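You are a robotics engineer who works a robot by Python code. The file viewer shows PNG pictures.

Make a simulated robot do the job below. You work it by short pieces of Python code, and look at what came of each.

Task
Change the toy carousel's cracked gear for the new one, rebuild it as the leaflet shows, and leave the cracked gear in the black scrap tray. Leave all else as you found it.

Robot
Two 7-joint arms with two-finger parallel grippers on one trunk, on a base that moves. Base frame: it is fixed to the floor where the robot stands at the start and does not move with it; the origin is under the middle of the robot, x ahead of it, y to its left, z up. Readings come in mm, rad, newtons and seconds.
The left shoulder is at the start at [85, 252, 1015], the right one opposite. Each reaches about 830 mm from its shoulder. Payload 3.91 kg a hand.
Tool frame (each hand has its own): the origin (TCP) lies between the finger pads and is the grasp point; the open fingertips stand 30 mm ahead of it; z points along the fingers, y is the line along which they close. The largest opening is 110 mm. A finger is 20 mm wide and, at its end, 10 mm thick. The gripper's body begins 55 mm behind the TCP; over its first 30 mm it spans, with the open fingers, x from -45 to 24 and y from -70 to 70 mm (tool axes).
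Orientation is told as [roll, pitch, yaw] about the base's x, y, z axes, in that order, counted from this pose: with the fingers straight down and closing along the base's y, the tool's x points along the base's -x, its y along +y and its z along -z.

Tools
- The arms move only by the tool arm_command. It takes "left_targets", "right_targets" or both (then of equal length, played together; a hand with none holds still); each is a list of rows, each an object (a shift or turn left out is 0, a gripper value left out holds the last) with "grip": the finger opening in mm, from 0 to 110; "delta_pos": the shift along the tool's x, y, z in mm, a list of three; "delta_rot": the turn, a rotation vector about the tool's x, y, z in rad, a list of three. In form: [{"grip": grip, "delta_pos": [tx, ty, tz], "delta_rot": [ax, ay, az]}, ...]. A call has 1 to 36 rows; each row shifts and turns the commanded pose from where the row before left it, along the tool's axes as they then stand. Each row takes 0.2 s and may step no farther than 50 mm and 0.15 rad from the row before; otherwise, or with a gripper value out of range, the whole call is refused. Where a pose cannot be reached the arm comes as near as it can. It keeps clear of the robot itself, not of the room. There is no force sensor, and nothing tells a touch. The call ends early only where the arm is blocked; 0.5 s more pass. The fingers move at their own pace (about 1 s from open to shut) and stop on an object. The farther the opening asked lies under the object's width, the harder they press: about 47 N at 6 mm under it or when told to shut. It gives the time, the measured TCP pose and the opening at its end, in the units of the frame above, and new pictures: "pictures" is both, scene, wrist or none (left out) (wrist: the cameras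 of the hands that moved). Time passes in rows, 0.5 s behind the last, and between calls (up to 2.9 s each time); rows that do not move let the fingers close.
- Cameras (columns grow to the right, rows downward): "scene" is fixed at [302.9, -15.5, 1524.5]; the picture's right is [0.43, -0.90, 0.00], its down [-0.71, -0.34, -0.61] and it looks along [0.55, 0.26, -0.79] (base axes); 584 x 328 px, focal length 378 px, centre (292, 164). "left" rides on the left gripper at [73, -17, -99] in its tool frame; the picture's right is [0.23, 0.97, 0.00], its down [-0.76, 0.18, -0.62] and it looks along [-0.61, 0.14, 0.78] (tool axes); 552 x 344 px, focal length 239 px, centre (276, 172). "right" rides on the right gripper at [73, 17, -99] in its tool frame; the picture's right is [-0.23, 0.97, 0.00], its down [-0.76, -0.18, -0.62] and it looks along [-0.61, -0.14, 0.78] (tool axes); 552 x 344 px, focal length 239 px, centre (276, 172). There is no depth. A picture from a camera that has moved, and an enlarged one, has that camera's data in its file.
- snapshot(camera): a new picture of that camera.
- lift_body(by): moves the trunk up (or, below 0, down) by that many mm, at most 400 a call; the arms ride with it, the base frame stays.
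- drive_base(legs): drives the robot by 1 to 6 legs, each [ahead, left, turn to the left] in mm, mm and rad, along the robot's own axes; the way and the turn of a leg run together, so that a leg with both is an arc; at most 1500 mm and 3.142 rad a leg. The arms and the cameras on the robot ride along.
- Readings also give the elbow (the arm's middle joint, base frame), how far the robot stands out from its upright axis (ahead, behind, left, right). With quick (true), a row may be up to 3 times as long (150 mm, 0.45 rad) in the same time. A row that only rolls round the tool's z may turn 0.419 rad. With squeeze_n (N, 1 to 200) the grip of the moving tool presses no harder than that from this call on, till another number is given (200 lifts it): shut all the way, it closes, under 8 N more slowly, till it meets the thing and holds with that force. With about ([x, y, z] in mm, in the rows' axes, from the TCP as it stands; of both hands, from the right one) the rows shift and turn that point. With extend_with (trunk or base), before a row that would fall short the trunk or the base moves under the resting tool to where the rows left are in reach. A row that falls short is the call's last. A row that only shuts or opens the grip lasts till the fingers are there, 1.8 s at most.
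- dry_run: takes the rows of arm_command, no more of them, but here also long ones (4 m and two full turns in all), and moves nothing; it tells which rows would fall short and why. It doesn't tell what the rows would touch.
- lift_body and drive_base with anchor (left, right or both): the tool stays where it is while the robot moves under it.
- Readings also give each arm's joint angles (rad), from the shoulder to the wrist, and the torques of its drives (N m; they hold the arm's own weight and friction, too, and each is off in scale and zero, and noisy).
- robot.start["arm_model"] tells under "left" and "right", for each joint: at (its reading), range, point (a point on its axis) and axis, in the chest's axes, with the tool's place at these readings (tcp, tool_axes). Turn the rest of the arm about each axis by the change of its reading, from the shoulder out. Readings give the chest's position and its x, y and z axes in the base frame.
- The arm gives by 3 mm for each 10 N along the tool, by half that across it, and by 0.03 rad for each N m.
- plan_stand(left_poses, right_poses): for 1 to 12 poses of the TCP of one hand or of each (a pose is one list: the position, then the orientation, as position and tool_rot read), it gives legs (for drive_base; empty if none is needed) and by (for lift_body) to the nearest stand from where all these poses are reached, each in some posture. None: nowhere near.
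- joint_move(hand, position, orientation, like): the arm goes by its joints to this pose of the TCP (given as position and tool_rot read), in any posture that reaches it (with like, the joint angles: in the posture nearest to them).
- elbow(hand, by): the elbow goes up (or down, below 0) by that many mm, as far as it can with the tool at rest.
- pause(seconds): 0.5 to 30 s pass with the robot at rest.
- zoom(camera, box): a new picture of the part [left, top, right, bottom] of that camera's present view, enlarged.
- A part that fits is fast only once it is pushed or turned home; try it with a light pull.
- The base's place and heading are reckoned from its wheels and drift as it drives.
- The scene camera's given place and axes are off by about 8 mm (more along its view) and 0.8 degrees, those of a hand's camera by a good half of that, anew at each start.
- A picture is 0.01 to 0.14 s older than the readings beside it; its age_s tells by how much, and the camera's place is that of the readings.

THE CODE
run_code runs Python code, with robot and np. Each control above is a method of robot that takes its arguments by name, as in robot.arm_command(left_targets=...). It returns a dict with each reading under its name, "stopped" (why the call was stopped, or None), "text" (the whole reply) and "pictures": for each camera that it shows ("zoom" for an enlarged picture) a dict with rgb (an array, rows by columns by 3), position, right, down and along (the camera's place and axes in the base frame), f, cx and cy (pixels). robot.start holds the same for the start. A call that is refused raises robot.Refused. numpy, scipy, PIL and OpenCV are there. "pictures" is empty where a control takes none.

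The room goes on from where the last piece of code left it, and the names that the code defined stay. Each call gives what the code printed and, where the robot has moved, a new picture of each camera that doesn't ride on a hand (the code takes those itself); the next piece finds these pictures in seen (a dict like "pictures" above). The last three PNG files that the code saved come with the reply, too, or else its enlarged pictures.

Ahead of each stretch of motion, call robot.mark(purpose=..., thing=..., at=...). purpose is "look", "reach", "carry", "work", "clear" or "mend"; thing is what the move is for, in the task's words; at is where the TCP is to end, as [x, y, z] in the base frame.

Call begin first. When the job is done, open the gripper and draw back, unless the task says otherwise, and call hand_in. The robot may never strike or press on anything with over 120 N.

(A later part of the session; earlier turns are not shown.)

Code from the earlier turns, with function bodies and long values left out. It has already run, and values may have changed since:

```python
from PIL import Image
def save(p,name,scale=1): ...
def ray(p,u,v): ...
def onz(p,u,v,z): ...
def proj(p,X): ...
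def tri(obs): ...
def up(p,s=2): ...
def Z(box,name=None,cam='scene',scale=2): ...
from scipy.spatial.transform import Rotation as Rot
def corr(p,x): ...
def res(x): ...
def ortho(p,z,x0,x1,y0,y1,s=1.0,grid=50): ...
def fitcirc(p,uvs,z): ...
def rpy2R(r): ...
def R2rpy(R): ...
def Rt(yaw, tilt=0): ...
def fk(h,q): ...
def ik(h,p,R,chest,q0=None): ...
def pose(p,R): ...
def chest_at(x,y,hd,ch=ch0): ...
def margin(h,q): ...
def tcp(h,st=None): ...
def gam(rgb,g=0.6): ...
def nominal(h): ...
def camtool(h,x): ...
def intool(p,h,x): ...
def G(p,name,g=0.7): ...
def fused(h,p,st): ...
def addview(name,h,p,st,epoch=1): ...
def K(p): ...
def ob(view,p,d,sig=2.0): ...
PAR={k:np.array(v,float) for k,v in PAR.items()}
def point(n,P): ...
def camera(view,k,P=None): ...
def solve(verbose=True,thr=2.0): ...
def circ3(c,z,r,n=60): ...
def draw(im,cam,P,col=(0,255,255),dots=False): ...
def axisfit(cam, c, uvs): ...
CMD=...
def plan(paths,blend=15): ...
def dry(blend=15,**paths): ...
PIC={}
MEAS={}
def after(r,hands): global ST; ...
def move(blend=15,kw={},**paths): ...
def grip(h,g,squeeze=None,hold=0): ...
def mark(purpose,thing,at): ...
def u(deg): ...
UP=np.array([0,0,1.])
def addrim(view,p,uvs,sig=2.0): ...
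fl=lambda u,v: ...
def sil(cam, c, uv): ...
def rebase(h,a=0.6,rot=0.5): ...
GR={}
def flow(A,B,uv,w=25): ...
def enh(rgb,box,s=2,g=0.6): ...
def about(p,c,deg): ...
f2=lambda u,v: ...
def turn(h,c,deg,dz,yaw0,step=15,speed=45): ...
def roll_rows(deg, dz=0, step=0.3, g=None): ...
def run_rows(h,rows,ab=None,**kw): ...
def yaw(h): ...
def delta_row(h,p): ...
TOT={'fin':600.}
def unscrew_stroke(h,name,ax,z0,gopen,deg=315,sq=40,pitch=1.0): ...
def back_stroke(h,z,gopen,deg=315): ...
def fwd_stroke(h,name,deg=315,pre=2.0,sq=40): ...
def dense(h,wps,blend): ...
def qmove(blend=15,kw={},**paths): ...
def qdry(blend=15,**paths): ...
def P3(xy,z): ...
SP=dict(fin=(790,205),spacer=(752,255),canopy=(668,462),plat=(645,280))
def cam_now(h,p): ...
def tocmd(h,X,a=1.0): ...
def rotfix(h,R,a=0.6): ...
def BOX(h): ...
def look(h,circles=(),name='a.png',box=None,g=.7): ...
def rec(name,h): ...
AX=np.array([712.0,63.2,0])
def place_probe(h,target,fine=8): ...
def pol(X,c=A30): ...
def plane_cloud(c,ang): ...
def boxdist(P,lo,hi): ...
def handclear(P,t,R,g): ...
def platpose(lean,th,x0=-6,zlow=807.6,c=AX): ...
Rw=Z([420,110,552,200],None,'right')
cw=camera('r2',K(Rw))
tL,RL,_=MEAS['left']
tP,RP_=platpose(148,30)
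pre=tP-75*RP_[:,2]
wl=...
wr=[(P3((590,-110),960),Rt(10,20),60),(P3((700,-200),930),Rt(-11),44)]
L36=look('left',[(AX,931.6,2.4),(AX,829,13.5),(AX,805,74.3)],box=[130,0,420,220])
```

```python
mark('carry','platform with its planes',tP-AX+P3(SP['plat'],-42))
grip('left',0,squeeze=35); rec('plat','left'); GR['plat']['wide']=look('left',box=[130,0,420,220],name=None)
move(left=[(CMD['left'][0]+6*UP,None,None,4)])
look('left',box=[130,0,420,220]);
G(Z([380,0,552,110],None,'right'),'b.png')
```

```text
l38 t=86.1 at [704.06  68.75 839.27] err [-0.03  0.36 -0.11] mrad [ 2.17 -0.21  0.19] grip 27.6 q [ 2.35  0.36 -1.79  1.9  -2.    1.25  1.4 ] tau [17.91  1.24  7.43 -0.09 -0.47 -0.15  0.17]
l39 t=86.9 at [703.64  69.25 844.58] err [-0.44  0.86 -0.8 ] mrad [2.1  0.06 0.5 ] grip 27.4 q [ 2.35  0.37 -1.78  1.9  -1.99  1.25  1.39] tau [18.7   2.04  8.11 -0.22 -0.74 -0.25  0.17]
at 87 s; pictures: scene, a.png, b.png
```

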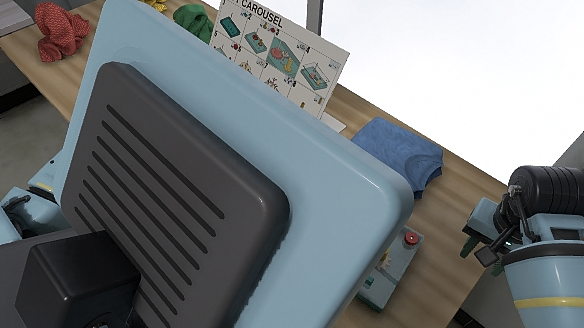

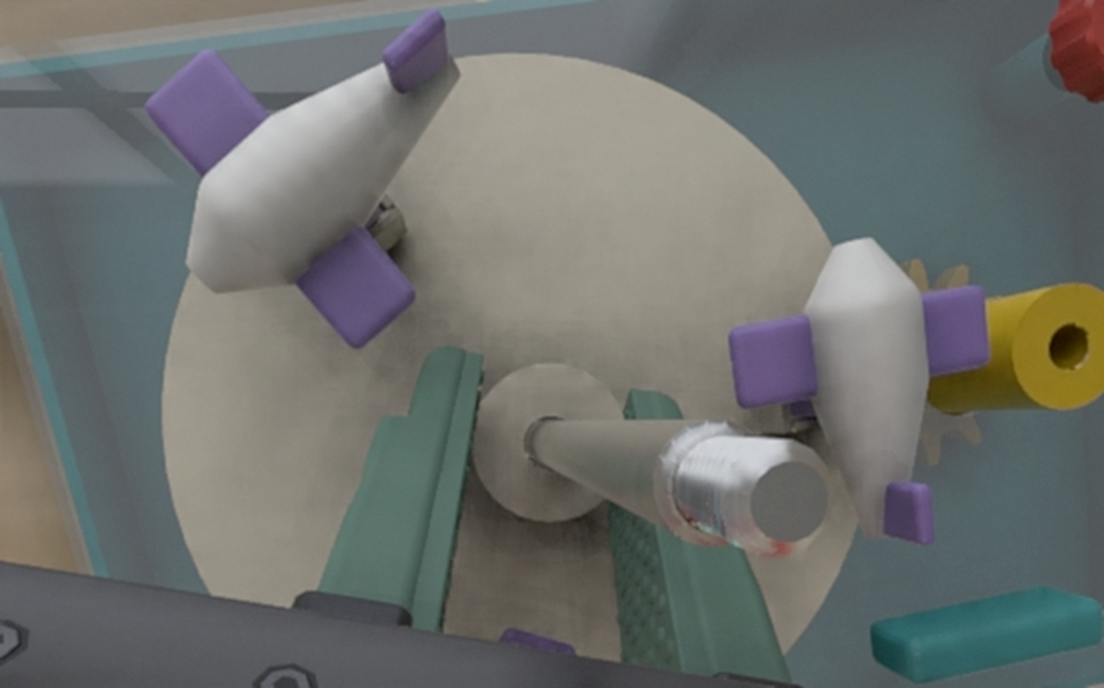

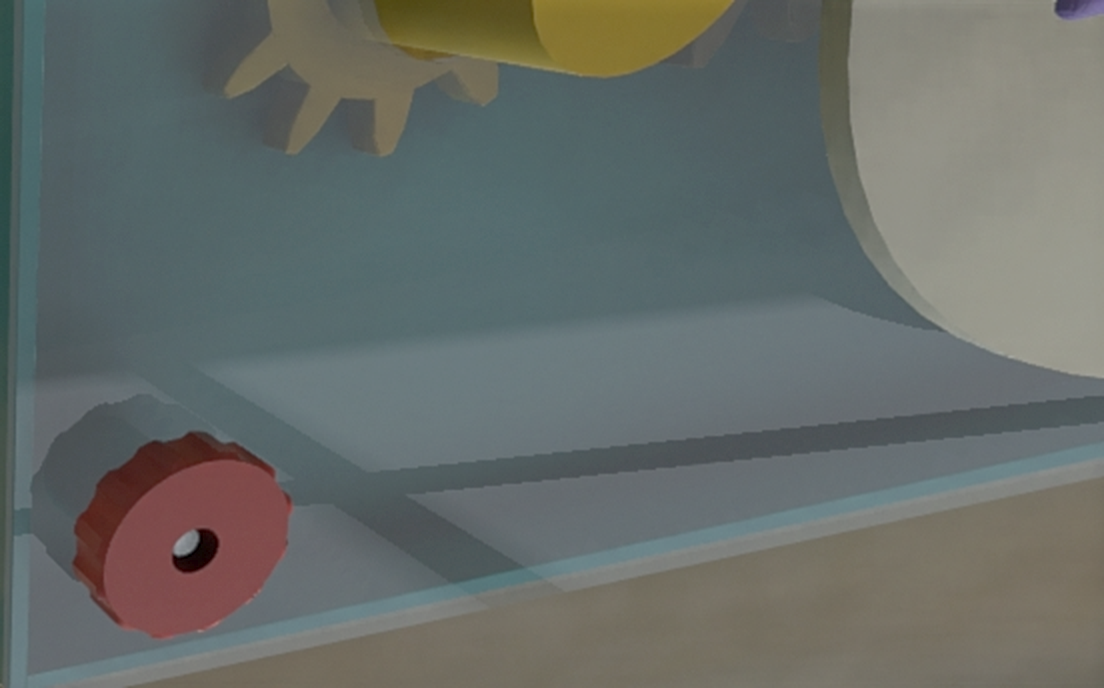

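```python
move(left=[(CMD['left'][0]+136*UP,None,None,16)])
GR['plat']['top']=(look('left',name='b.png'),MEAS['left'],CMD['left'][0].copy())
look('left',box=[130,0,420,220]);
```

```text
l40 t=89.2 at [704.18  68.17 981.07] err [ 0.1  -0.23 -0.31] mrad [ 1.72 -0.88  0.44] grip 27.4 q [ 2.55  0.37 -1.6   1.81 -1.7   1.41  1.23] tau [17.98  1.58  7.79 -1.82 -0.72 -0.32  0.25]
at 89 s; pictures: scene, b.png, a.png
```

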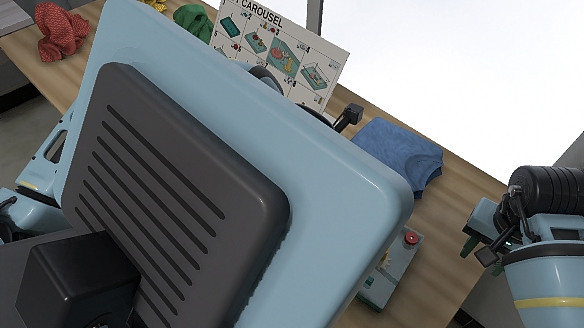

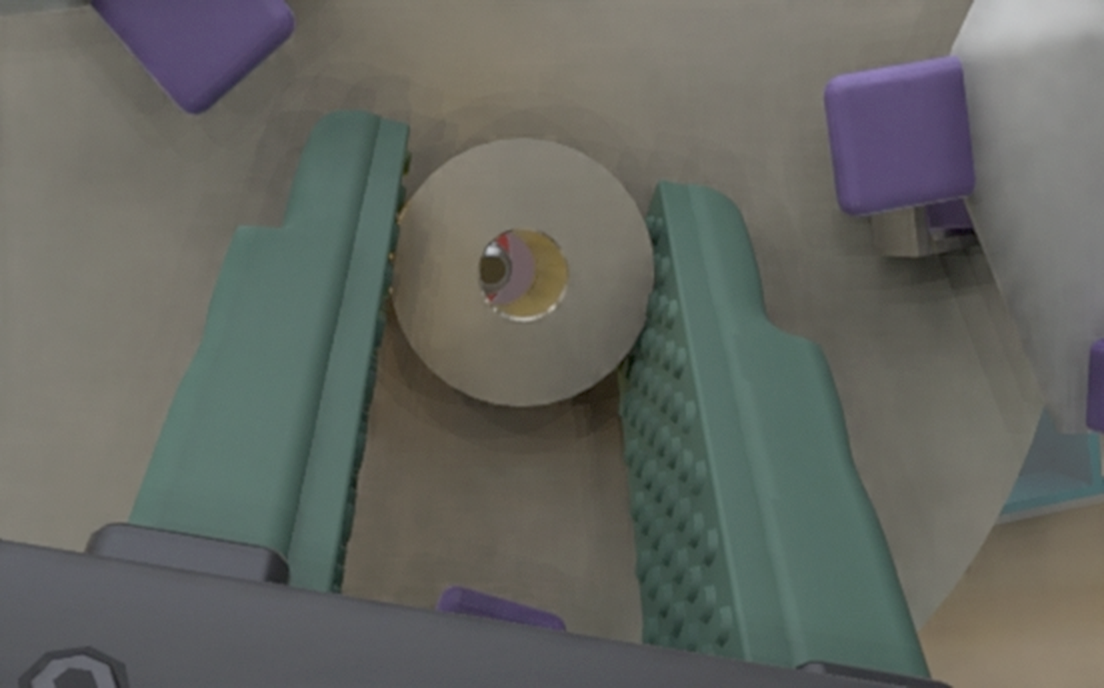

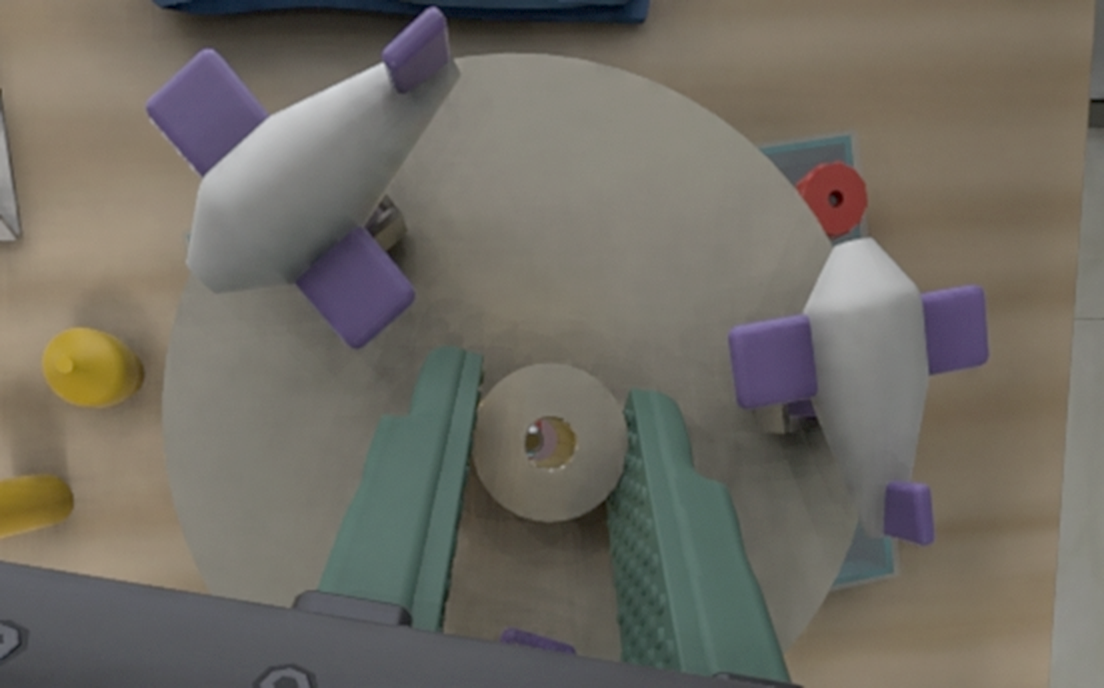

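```python
def platat(c,lean,z): 
    t,R=platpose(lean,30,c=P3(c,0)); return P3(t,z),R
a1=platat(AX,148,990); a2=platat((670,200),120,975); a3=platat(SP['plat'],100,880); a4=platat(SP['plat'],100,815); a5=platat(SP['plat'],100,800.5)
w=[(P3(CMD['left'][0],992),None,None,14),(*a2,None,26),(*a3,None,26),(*a4,None,22),(*a5,None,8)]
dry(left=w,blend=14)
move(left=w,blend=14)
look('left',box=[100,0,450,220]);
```

```text
18 rows: every row is in reach
l41 t=93.2 at [644.16 288.49 799.32] err [ 0.87 -1.16 -1.18] mrad [ 0.6  -1.52 -2.45] grip 27.4 q [ 2.15  1.25 -1.71  2.37 -1.73  0.94  0.05] tau [10.15  2.1   6.21  1.76 -0.19 -0.79  0.27]
at 93 s; pictures: scene, a.png
```

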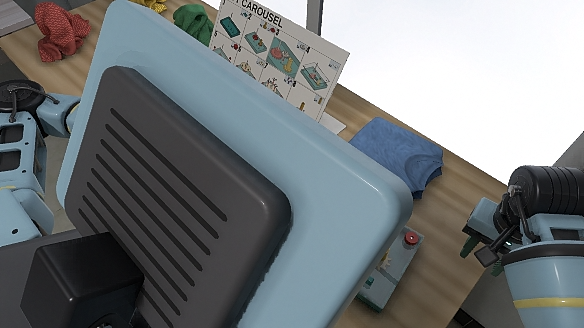

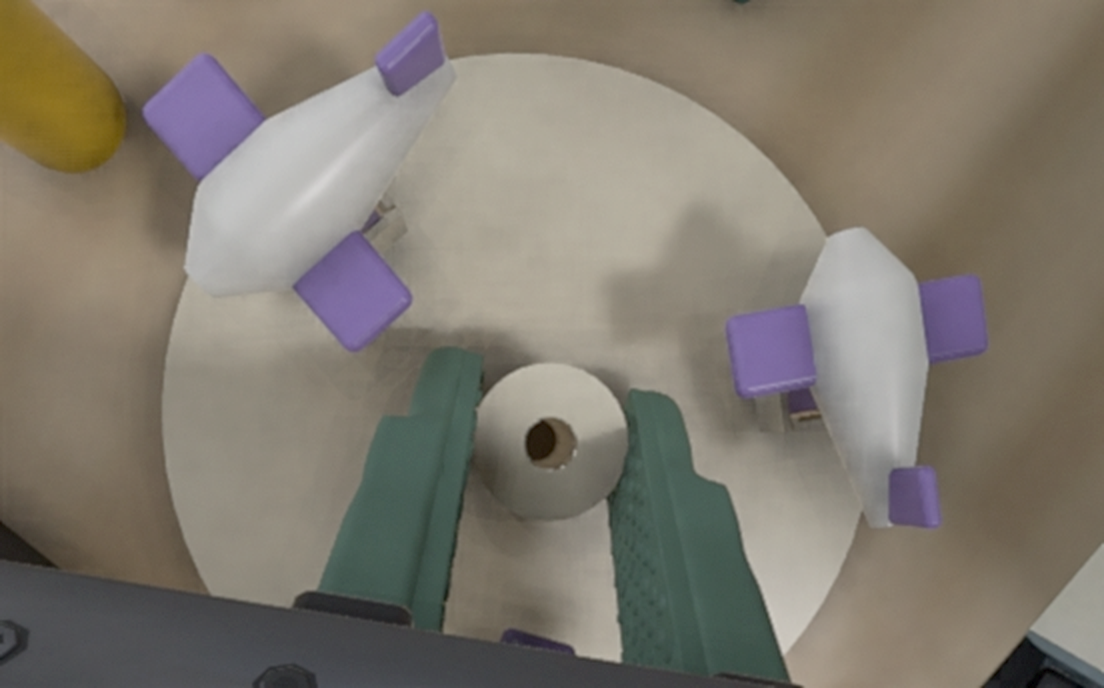

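```python
move(left=[(CMD['left'][0]-3.0*UP,None,None,3)])
look('left',box=[100,0,450,220]);
```

```text
l42 t=93.6 at [644.13 289.16 798.87] err [ 0.83 -0.5   1.37] mrad [ 0.84 -2.25 -2.  ] grip 27.4 q [ 2.15  1.26 -1.71  2.37 -1.73  0.94  0.05] tau [ 8.44  0.99  4.94  1.09 -0.16 -0.31  0.18]
at 94 s; pictures: scene, a.png
```

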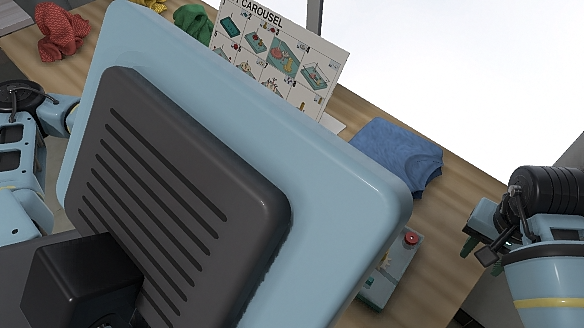

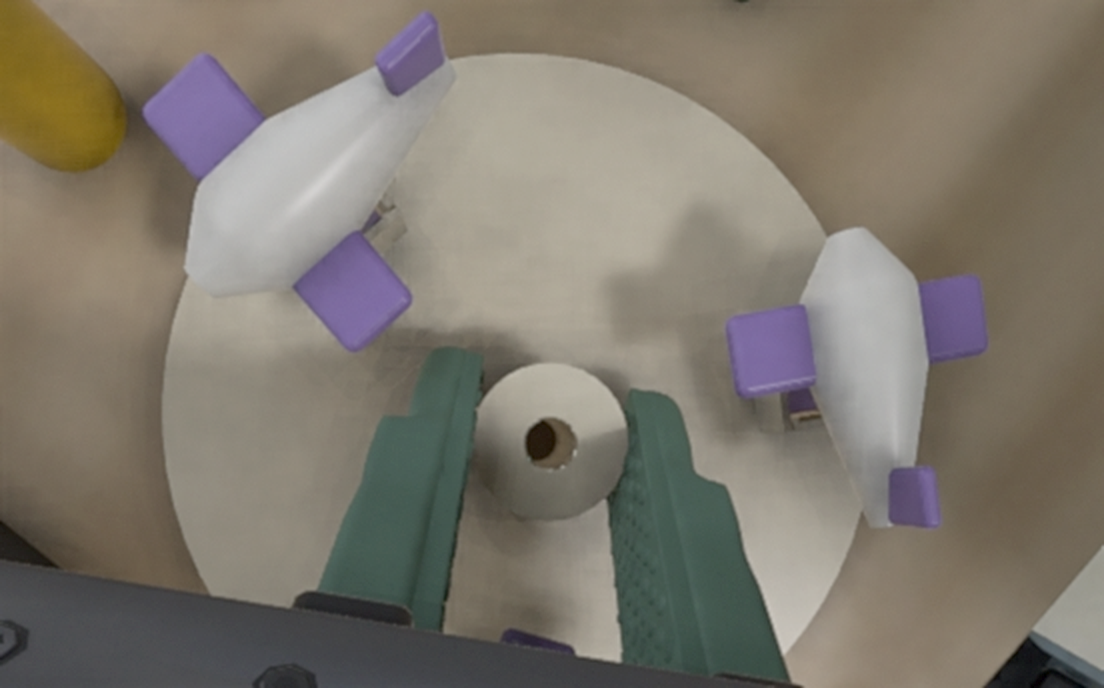

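```python
rec('plat_park','left'); GR['plat_park']['wide']=look('left',box=[130,0,420,220],name=None)
mark('clear','platform with its planes',CMD['left'][0]-70*CMD['left'][1][:,2])
run_rows('left',[dict(delta_pos=delta_row('left',CMD['left'][0]+1.9*UP)),dict(grip=36.)])
GR['plat_park']['open']=(look('left',box=[130,0,420,220],name='c.png'),MEAS['left'],[CMD['left'][0].copy(),CMD['left'][1].copy()])
K1=np.array([650.3,159.6,0]);K2=np.array([750,-89.3,0])
p,R=CMD['left'][:2]
wl=[(p-70*R[:,2],None,None,20),(P3((640,250),905),Rt(20,-10),40),(K1+900*UP,Rt(-60),40),(K1+865*UP,Rt(-74),40,25)]
wr=[(P3((718,-165),925),Rt(-110),40),(P3((735,-130),915),Rt(-205),40),(K2+900*UP,Rt(-290),40),(K2+865*UP,Rt(-305),40,25)]
qdry(left=wl,right=wr)
mark('reach','red thumb nuts',K1+827*UP)
qmove(left=wl,right=wr)
La=look('left',[(K1,809.4,13.6),(K1,809.4,3.2)],name='a.png',box=[160,20,400,200]);Ra_=look('right',[(K2,809.4,13.6),(K2,809.4,3.2)],name='b.png',box=[150,20,390,200])
```

```text
l43 t=94.3 at [644.05 289.01 797.94] err [ 0.75 -0.64 -1.46] mrad [ 0.39 -3.56 -1.97] grip 36.1 q [ 2.15  1.26 -1.71  2.37 -1.73  0.94  0.05] tau [10.03  1.12  6.25  1.47 -0.24 -0.77  0.19]
19 rows: every row is in reach
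l44 t=98.6 at [650.03 160.17 864.55] err [-0.27  0.57 -0.45] mrad [-0.24 -0.92 -2.43] grip 40.2 q [ 2.27  0.52 -1.53  1.93 -1.47  1.62 -2.71] tau [16.5   1.55  6.94  0.28 -0.05 -0.23  0.24]
r44 t=98.6 at [750.26 -89.3  865.28] err [0.26 0.   0.28] mrad [-2.98 -1.85 -1.32] grip 40.2 q [ 2.25  0.31 -1.53  1.15 -1.54  1.65  2.72] tau [20.52 -0.68  6.03 -1.14 -0.15 -0.09  0.03]
at 99 s; pictures: scene, c.png, a.png, b.png
```

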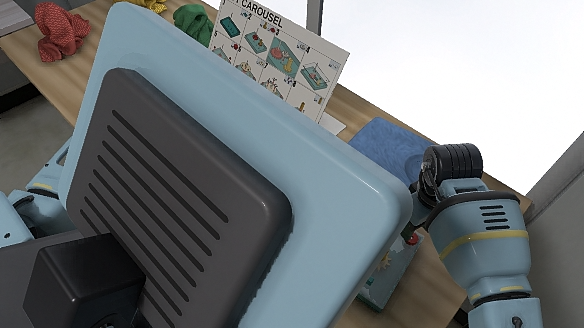

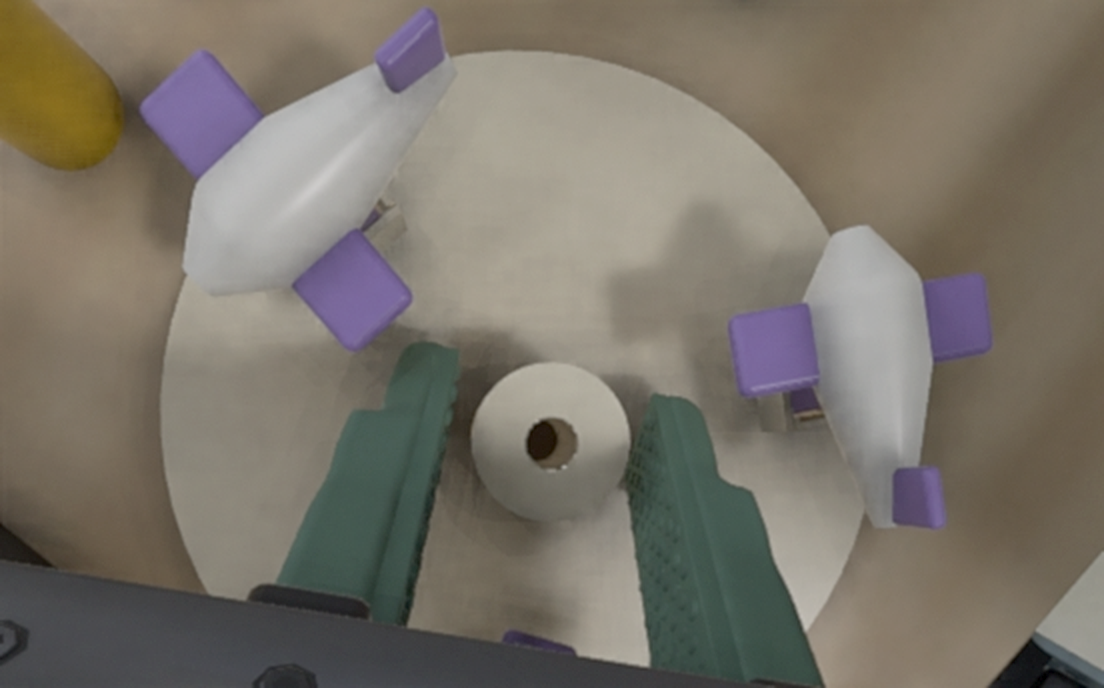

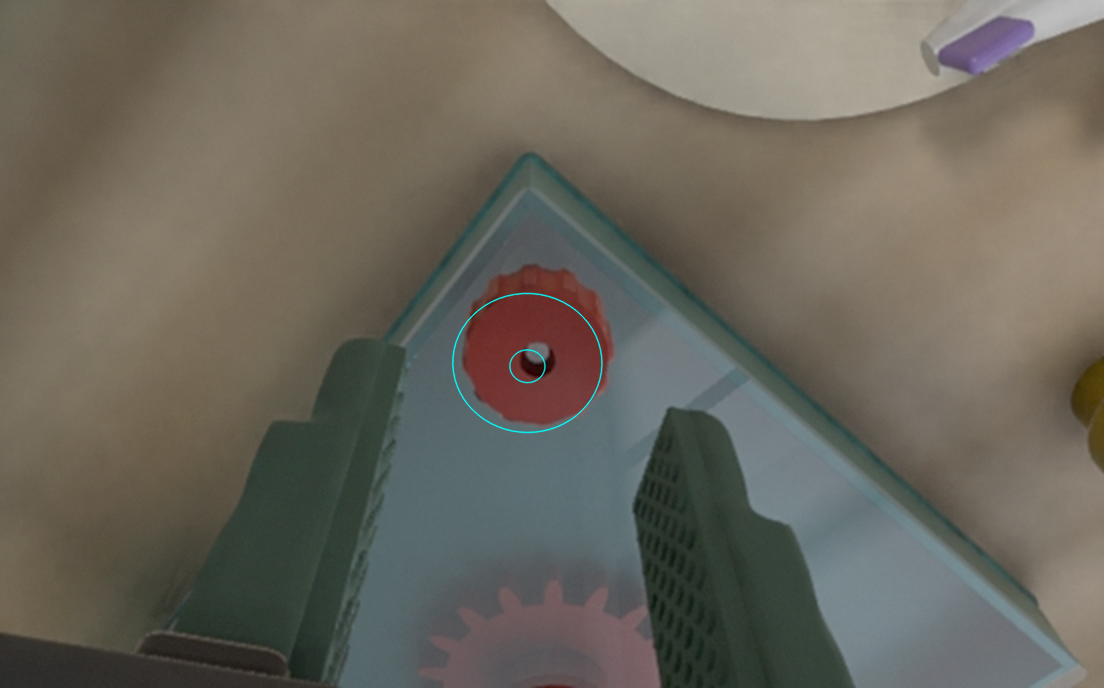

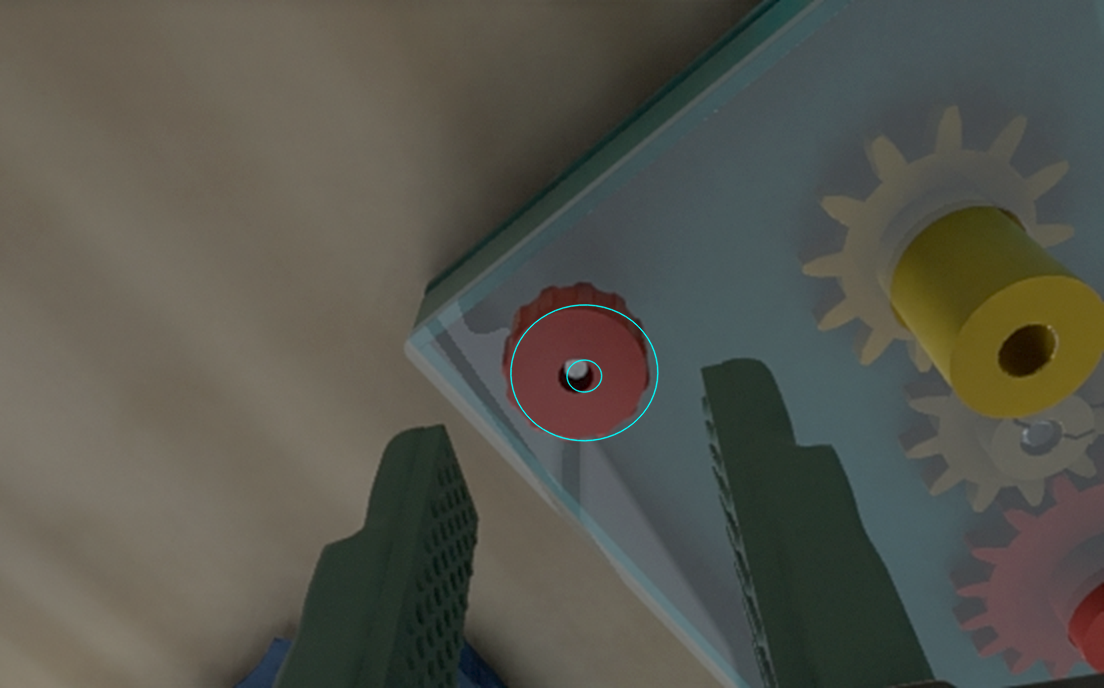

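```python
k1=onz(cam_now('left',La),538,359,809.4); k2=onz(cam_now('right',Ra_),576,376,809.4); print(k1,k2,np.linalg.norm(k1-k2),(k1+k2)/2)
K1=P3(k1,0);K2=P3(k2,0)
move(left=[(tocmd('left',K1+828*UP,0.5),None,38,16)],right=[(tocmd('right',K2+827.5*UP,0.5),None,38,16)])
tl,tr=MEAS['left'][0],MEAS['right'][0]
La=look('left',[(tl,809.4,13.6),(tl,809.4,3.2)],name='a.png');Ra_=look('right',[(tr,809.4,13.6),(tr,809.4,3.2)],name='b.png')
Rg=Z([340,50,500,200],None,'right'); G(Rg,'c.png',.6)
```

```text
[651.27 161.81 809.4 ] [750.99 -90.48 809.4 ] 271.28735235926393 [701.13  35.66 809.4 ]
l45 t=99.8 at [651.57 162.13 826.87] err [ 0.16  0.61 -1.36] mrad [ 0.05 -0.78 -2.57] grip 37.7 q [ 2.21  0.53 -1.58  1.94 -1.55  1.56 -2.71] tau [17.25  0.79  7.51  0.38 -0.14 -0.15  0.23]
r45 t=99.8 at [750.76 -90.07 827.58] err [-0.1   0.42  0.22] mrad [-3.41 -2.05 -2.21] grip 38.0 q [ 2.18  0.31 -1.55  1.16 -1.58  1.58  2.72] tau [20.53 -1.35  6.16 -0.87 -0.21 -0.07  0.11]
at 100 s; pictures: scene, a.png, b.png, c.png
```

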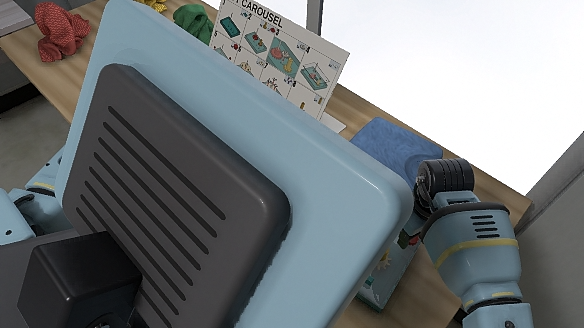

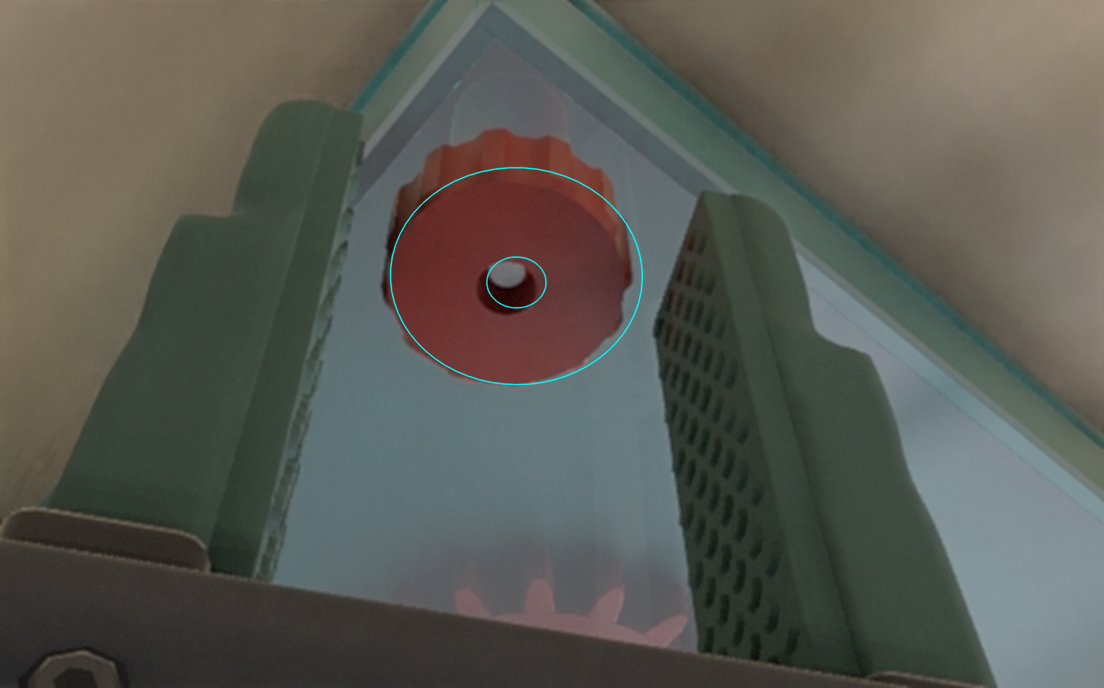

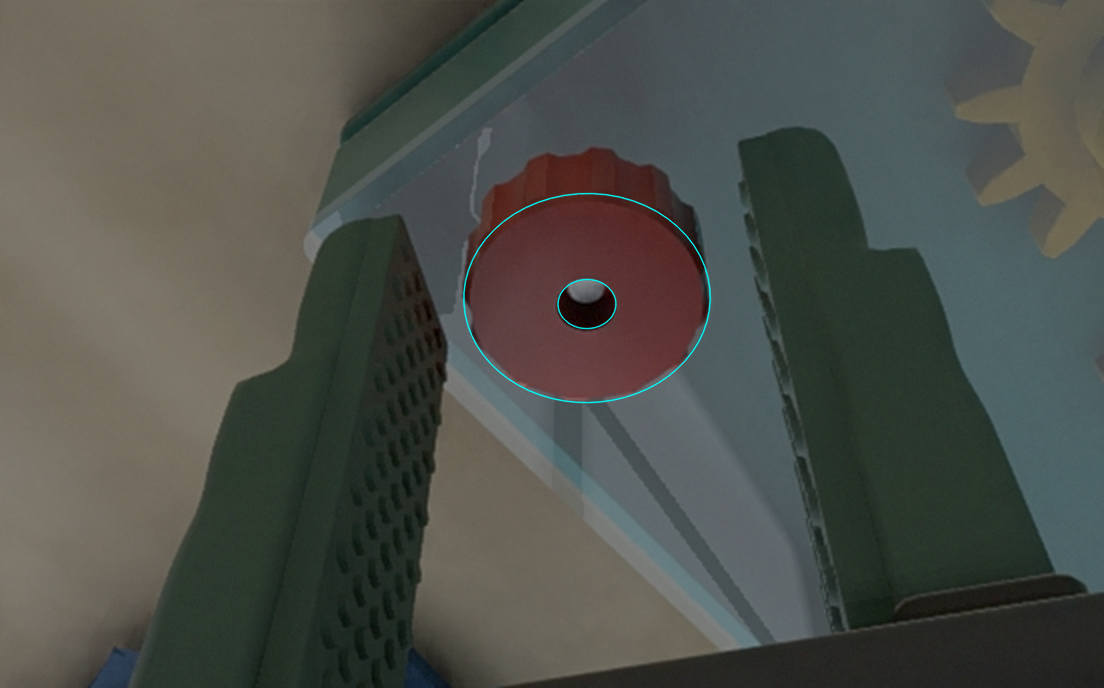

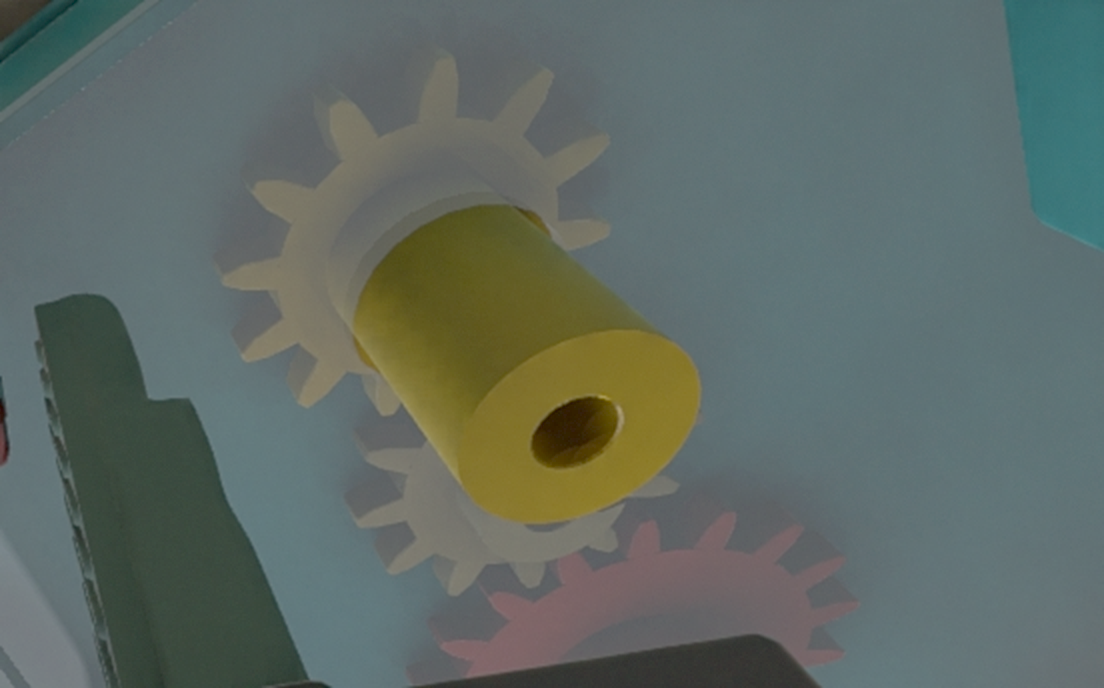

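```python
def apply_rows(h,rows,ab=None):
    p,R,g=CMD[h]; a=np.zeros(3) if ab is None else np.array(ab,float); c=p+R@a
    for w in rows:
        c=c+R@np.array(w.get('delta_pos',[0,0,0.])); R=R@Rot.from_rotvec(w.get('delta_rot',[0,0,0.])).as_matrix(); g=w.get('grip',g)
    CMD[h]=[c-R@a,R,g]
def run2(rows,**kw):
    r=robot.arm_command(**{h+'_targets':v for h,v in rows.items()},**kw)
    for h,v in rows.items(): apply_rows(h,v)
    if r['stopped'] or 'short' in r['text']: print(r['text'])
    after(r,list(rows)); return r
def intoolpt(h,p,uv,zt):
    # point of the picture on the plane z=zt of the tool frame
    o,d=ray(intool(p,h,PAR['HE'+h]),*uv); return o+d*(zt-o[2])/d[2]
dl=intoolpt('left',La,(507,288),826.9-809.4); dr=intoolpt('right',Ra_,(587,306),827.6-809.4); print(dl,dr)
K1=P3(tl+MEAS['left'][1]@dl,0); K2=P3(tr+MEAS['right'][1]@dr,0); print(K1,K2)
GR['k1']=dict(z=La,meas=MEAS['left']);GR['k2']=dict(z=Ra_,meas=MEAS['right'])
slow=[dict(delta_rot=[0,0,-0.1]),dict(delta_rot=[0,0,-0.15]),dict(delta_rot=[0,0,-0.15])]
rest=roll_rows(315-np.degrees(0.4),1.5,step=0.38)
rows={'left':[dict(delta_pos=[float(dl[0]),float(dl[1]),-0.3]),dict(grip=0.)]+slow+rest,'right':[dict(delta_pos=[float(dr[0]),float(dr[1]),0.]),dict(grip=0.)]+slow+rest}
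d_=robot.dry_run(left_targets=rows['left'],right_targets=rows['right'])['text']; print(d_)
if d_.startswith('every'):
    mark('work','red thumb nuts',K1+828*UP)
    run2(rows,squeeze_n=200); TOT['k']=315.
    look('left',name='a.png',box=[160,20,400,220]);look('right',name='b.png',box=[150,20,390,220])
```

```text
[-0.89 -0.86 17.5 ] [-0.25  0.02 18.2 ]
[651.   161.04   0.  ] [750.93 -89.91   0.  ]
every row is in reach
l46 t=104.4 at [649.98 160.96 828.04] err [-0.85  0.53 -1.99] mrad [-1.08  1.13  2.26] grip 24.9 q [ 2.23  0.52 -1.61  1.94 -1.54  1.54  2.79] tau [17.51  1.11  8.2  -0.12 -0.2  -0.08  0.16]
r46 t=104.4 at [752.02 -89.48 827.87] err [ 1.04  0.79 -0.99] mrad [-4.4  -1.68  1.69] grip 24.8 q [ 2.18  0.3  -1.55  1.15 -1.58  1.59 -2.79] tau [21.81 -1.71  6.21  0.2   0.35  0.47  0.02]
at 104 s; pictures: scene, a.png, b.png
```

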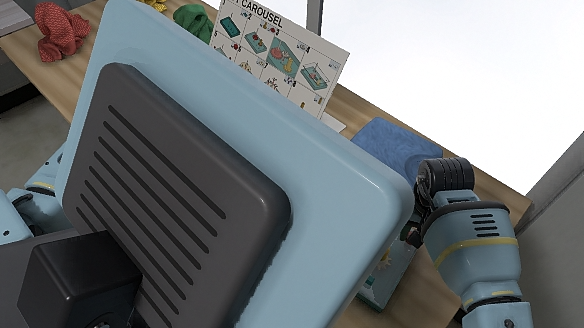

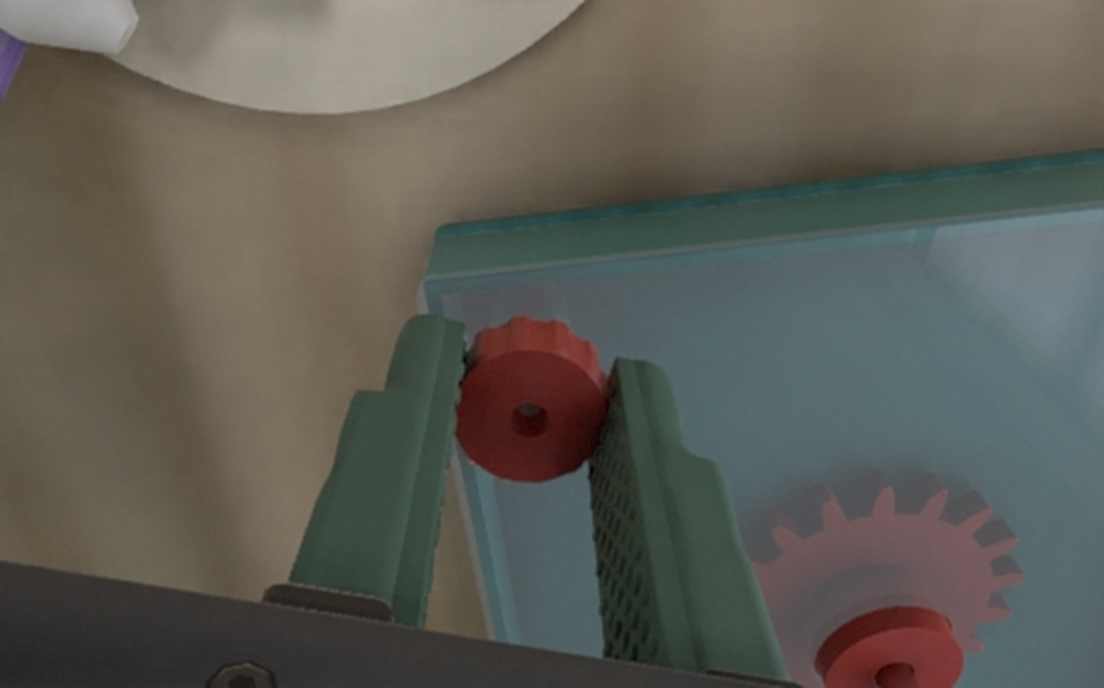

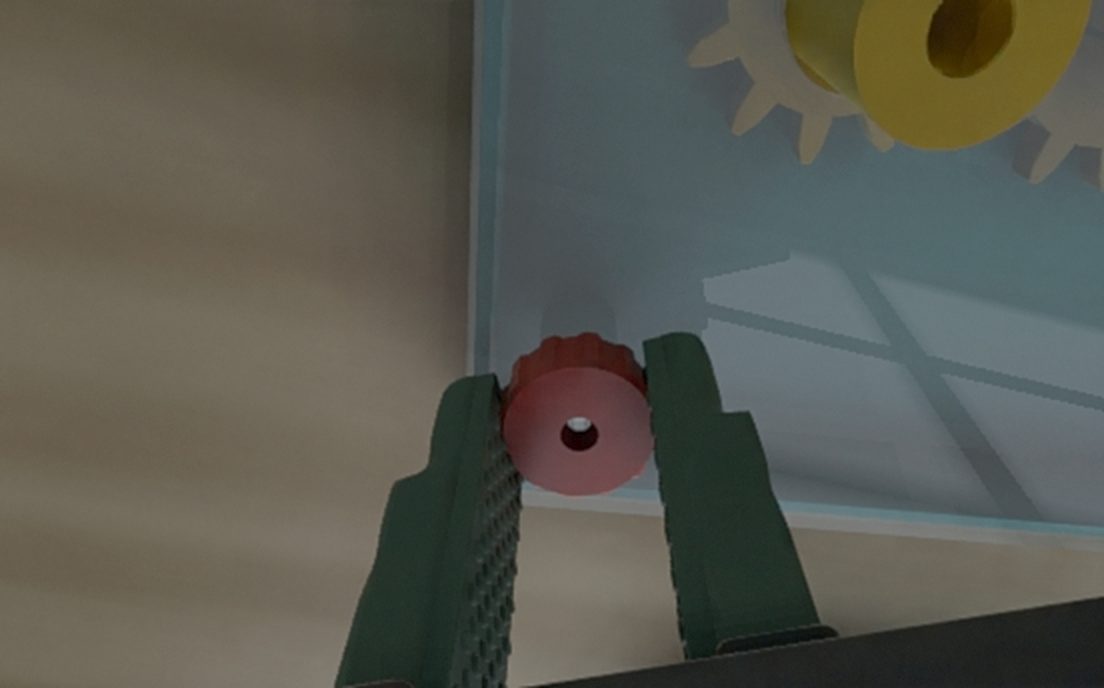

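```python
def stroke2(hands,sign,dz_back,dz_fwd,deg=315,gopen=36,sq=35):
    rows={h:[dict(grip=float(gopen))]+roll_rows(-sign*deg,dz_back[h],step=0.41)+[dict(grip=0.)]+roll_rows(sign*deg,dz_fwd[h],step=0.38) for h in hands}
    return run2(rows,squeeze_n=sq)
HB=('left','right')
for i in range(3):
    stroke2(HB,1,{'left':-0.5 if i==0 else 0,'right':-0.6 if i==0 else 0},{h:0.9 for h in HB}); TOT['k']+=315
La=look('left',name='a.png');Ra_=look('right',name='b.png')
```

```text
l47 t=112.4 at [650.93 160.46 829.85] err [ 0.1   0.02 -0.57] mrad [ 0.48  0.56 -3.22] grip 25.2 q [ 2.23  0.52 -1.62  1.94 -1.54  1.53  2.79] tau [16.6   0.74  7.36  0.47 -0.27 -0.12  0.24]
r47 t=112.4 at [751.16 -91.11 829.95] err [ 0.18 -0.84  0.79] mrad [-1.2   1.81 -2.31] grip 25.2 q [ 2.17  0.3  -1.54  1.14 -1.59  1.6  -2.79] tau [20.75 -1.55  6.05 -0.44 -0.12 -0.01  0.01]
l48 t=120.4 at [650.51 161.4  830.38] err [-0.32  0.96 -0.95] mrad [ 1.58  2.73 -5.31] grip 25.2 q [ 2.24  0.52 -1.62  1.93 -1.53  1.53  2.79] tau [17.68  0.63  7.79 -0.12 -0.41 -0.67  0.23]
r48 t=120.4 at [752.1  -89.96 831.18] err [1.11 0.31 1.12] mrad [-3.2  -0.39 -5.25] grip 25.2 q [ 2.19  0.3  -1.56  1.15 -1.57  1.58 -2.78] tau [20.98 -1.72  6.25 -0.3   0.21 -0.01  0.03]
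l49 t=128.6 at [650.15 160.08 831.28] err [-0.68 -0.36 -0.95] mrad [-2.21  0.79 -8.84] grip 25.2 q [ 2.22  0.52 -1.61  1.94 -1.54  1.54  2.78] tau [16.79  1.65  7.33  0.39 -0.31 -0.23  0.24]
r49 t=128.6 at [751.57 -90.84 833.81] err [ 0.58 -0.57  2.85] mrad [-1.33 -3.32 -2.72] grip 25.2 q [ 2.17  0.31 -1.54  1.15 -1.59  1.59 -2.79] tau [20.34 -1.06  5.82 -0.24  0.18  0.45  0.05]
at 129 s; pictures: scene, a.png, b.png
```

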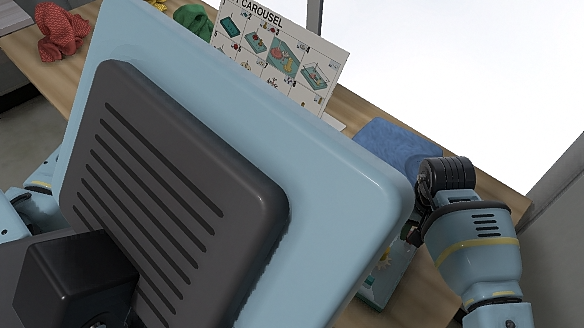

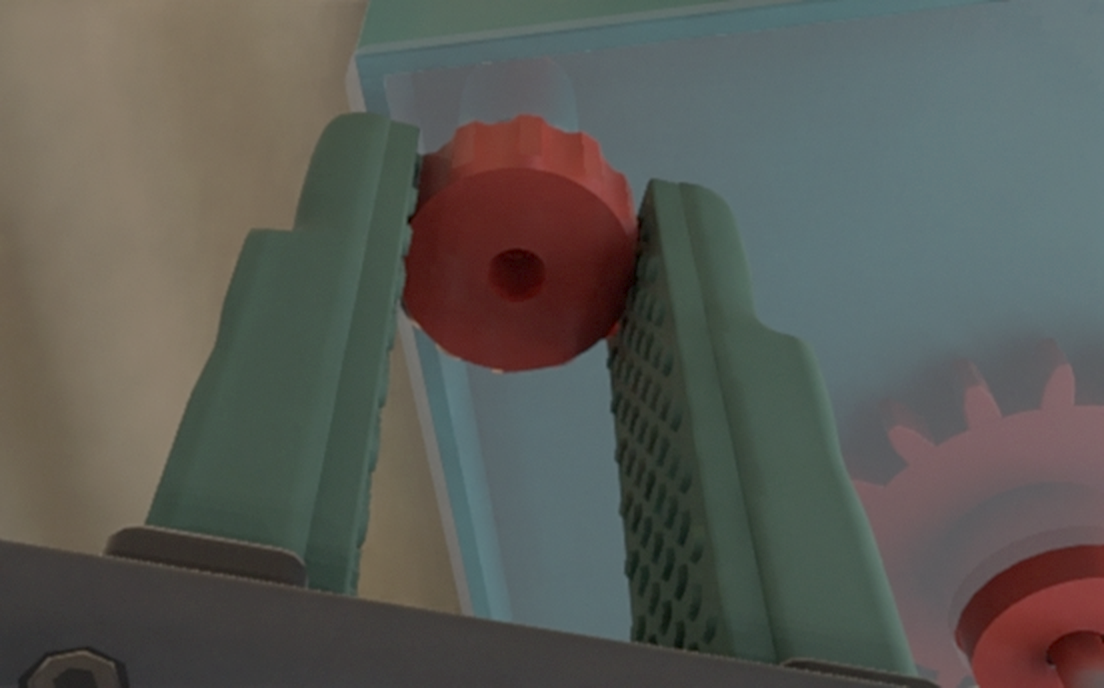

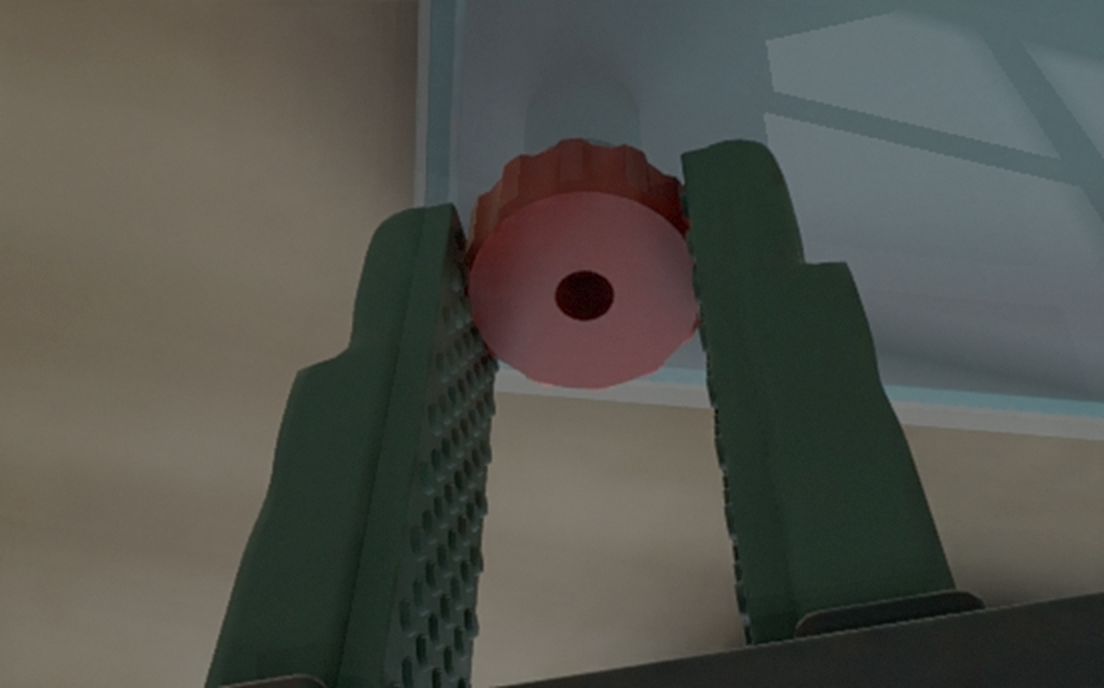

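```python
run2({'left':[dict(grip=36.)]+roll_rows(-315,-0.3,step=0.41),'right':[dict(grip=36.)]+roll_rows(-315,-1.5,step=0.41)})
La0=look('left',name=None);Ra0=look('right',name=None); z0={h:MEAS[h][0][2] for h in HB}
run2({h:[dict(grip=0.)]+roll_rows(315,2.9,step=0.38) for h in HB},squeeze_n=35); TOT['k']+=315
print({h:MEAS[h][0][2]-z0[h] for h in HB})
La1=look('left',name=None);Ra1=look('right',name=None)
Image.fromarray(gam(np.vstack([La['rgb'],La1['rgb']]),.7)).save('a.png');Image.fromarray(gam(np.vstack([Ra_['rgb'],Ra1['rgb']]),.7)).save('b.png')
Image.fromarray(gam(np.vstack([La0['rgb'],Ra0['rgb']]),.7)).save('c.png')
```

```text
l50 t=132.4 at [650.78 160.91 831.47] err [-0.05  0.47 -0.45] mrad [ -1.77  -1.1  -12.64] grip 36.0 q [ 2.19  0.52 -1.56  1.93 -1.56  1.58 -2.72] tau [16.71  1.43  7.47  0.91 -0.17 -0.13  0.19]
r50 t=132.4 at [751.72 -89.91 830.33] err [0.73 0.36 0.87] mrad [ -4.2   -0.77 -11.41] grip 36.0 q [ 2.17  0.3  -1.54  1.15 -1.59  1.59  2.72] tau [20.71 -1.18  6.01 -0.46 -0.2   0.    0.08]
l51 t=136.9 at [650.32 161.09 834.22] err [-0.5   0.66 -0.61] mrad [-1.24  2.24 -7.11] grip 25.1 q [ 2.25  0.52 -1.63  1.93 -1.52  1.53  2.78] tau [17.22  0.67  7.36  0.34 -0.09 -0.12  0.16]
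r51 t=136.9 at [751.6  -90.41 832.85] err [ 0.62 -0.15  0.49] mrad [ 5.16 -1.19 -6.46] grip 25.0 q [ 2.18  0.31 -1.54  1.15 -1.58  1.59 -2.78] tau [21.29 -1.31  5.59 -0.11 -0.03 -0.08  0.07]
{'left': np.float64(2.7438154684041365), 'right': np.float64(2.5184739075688185)}
at 137 s; pictures: scene, a.png, b.png, c.png
```

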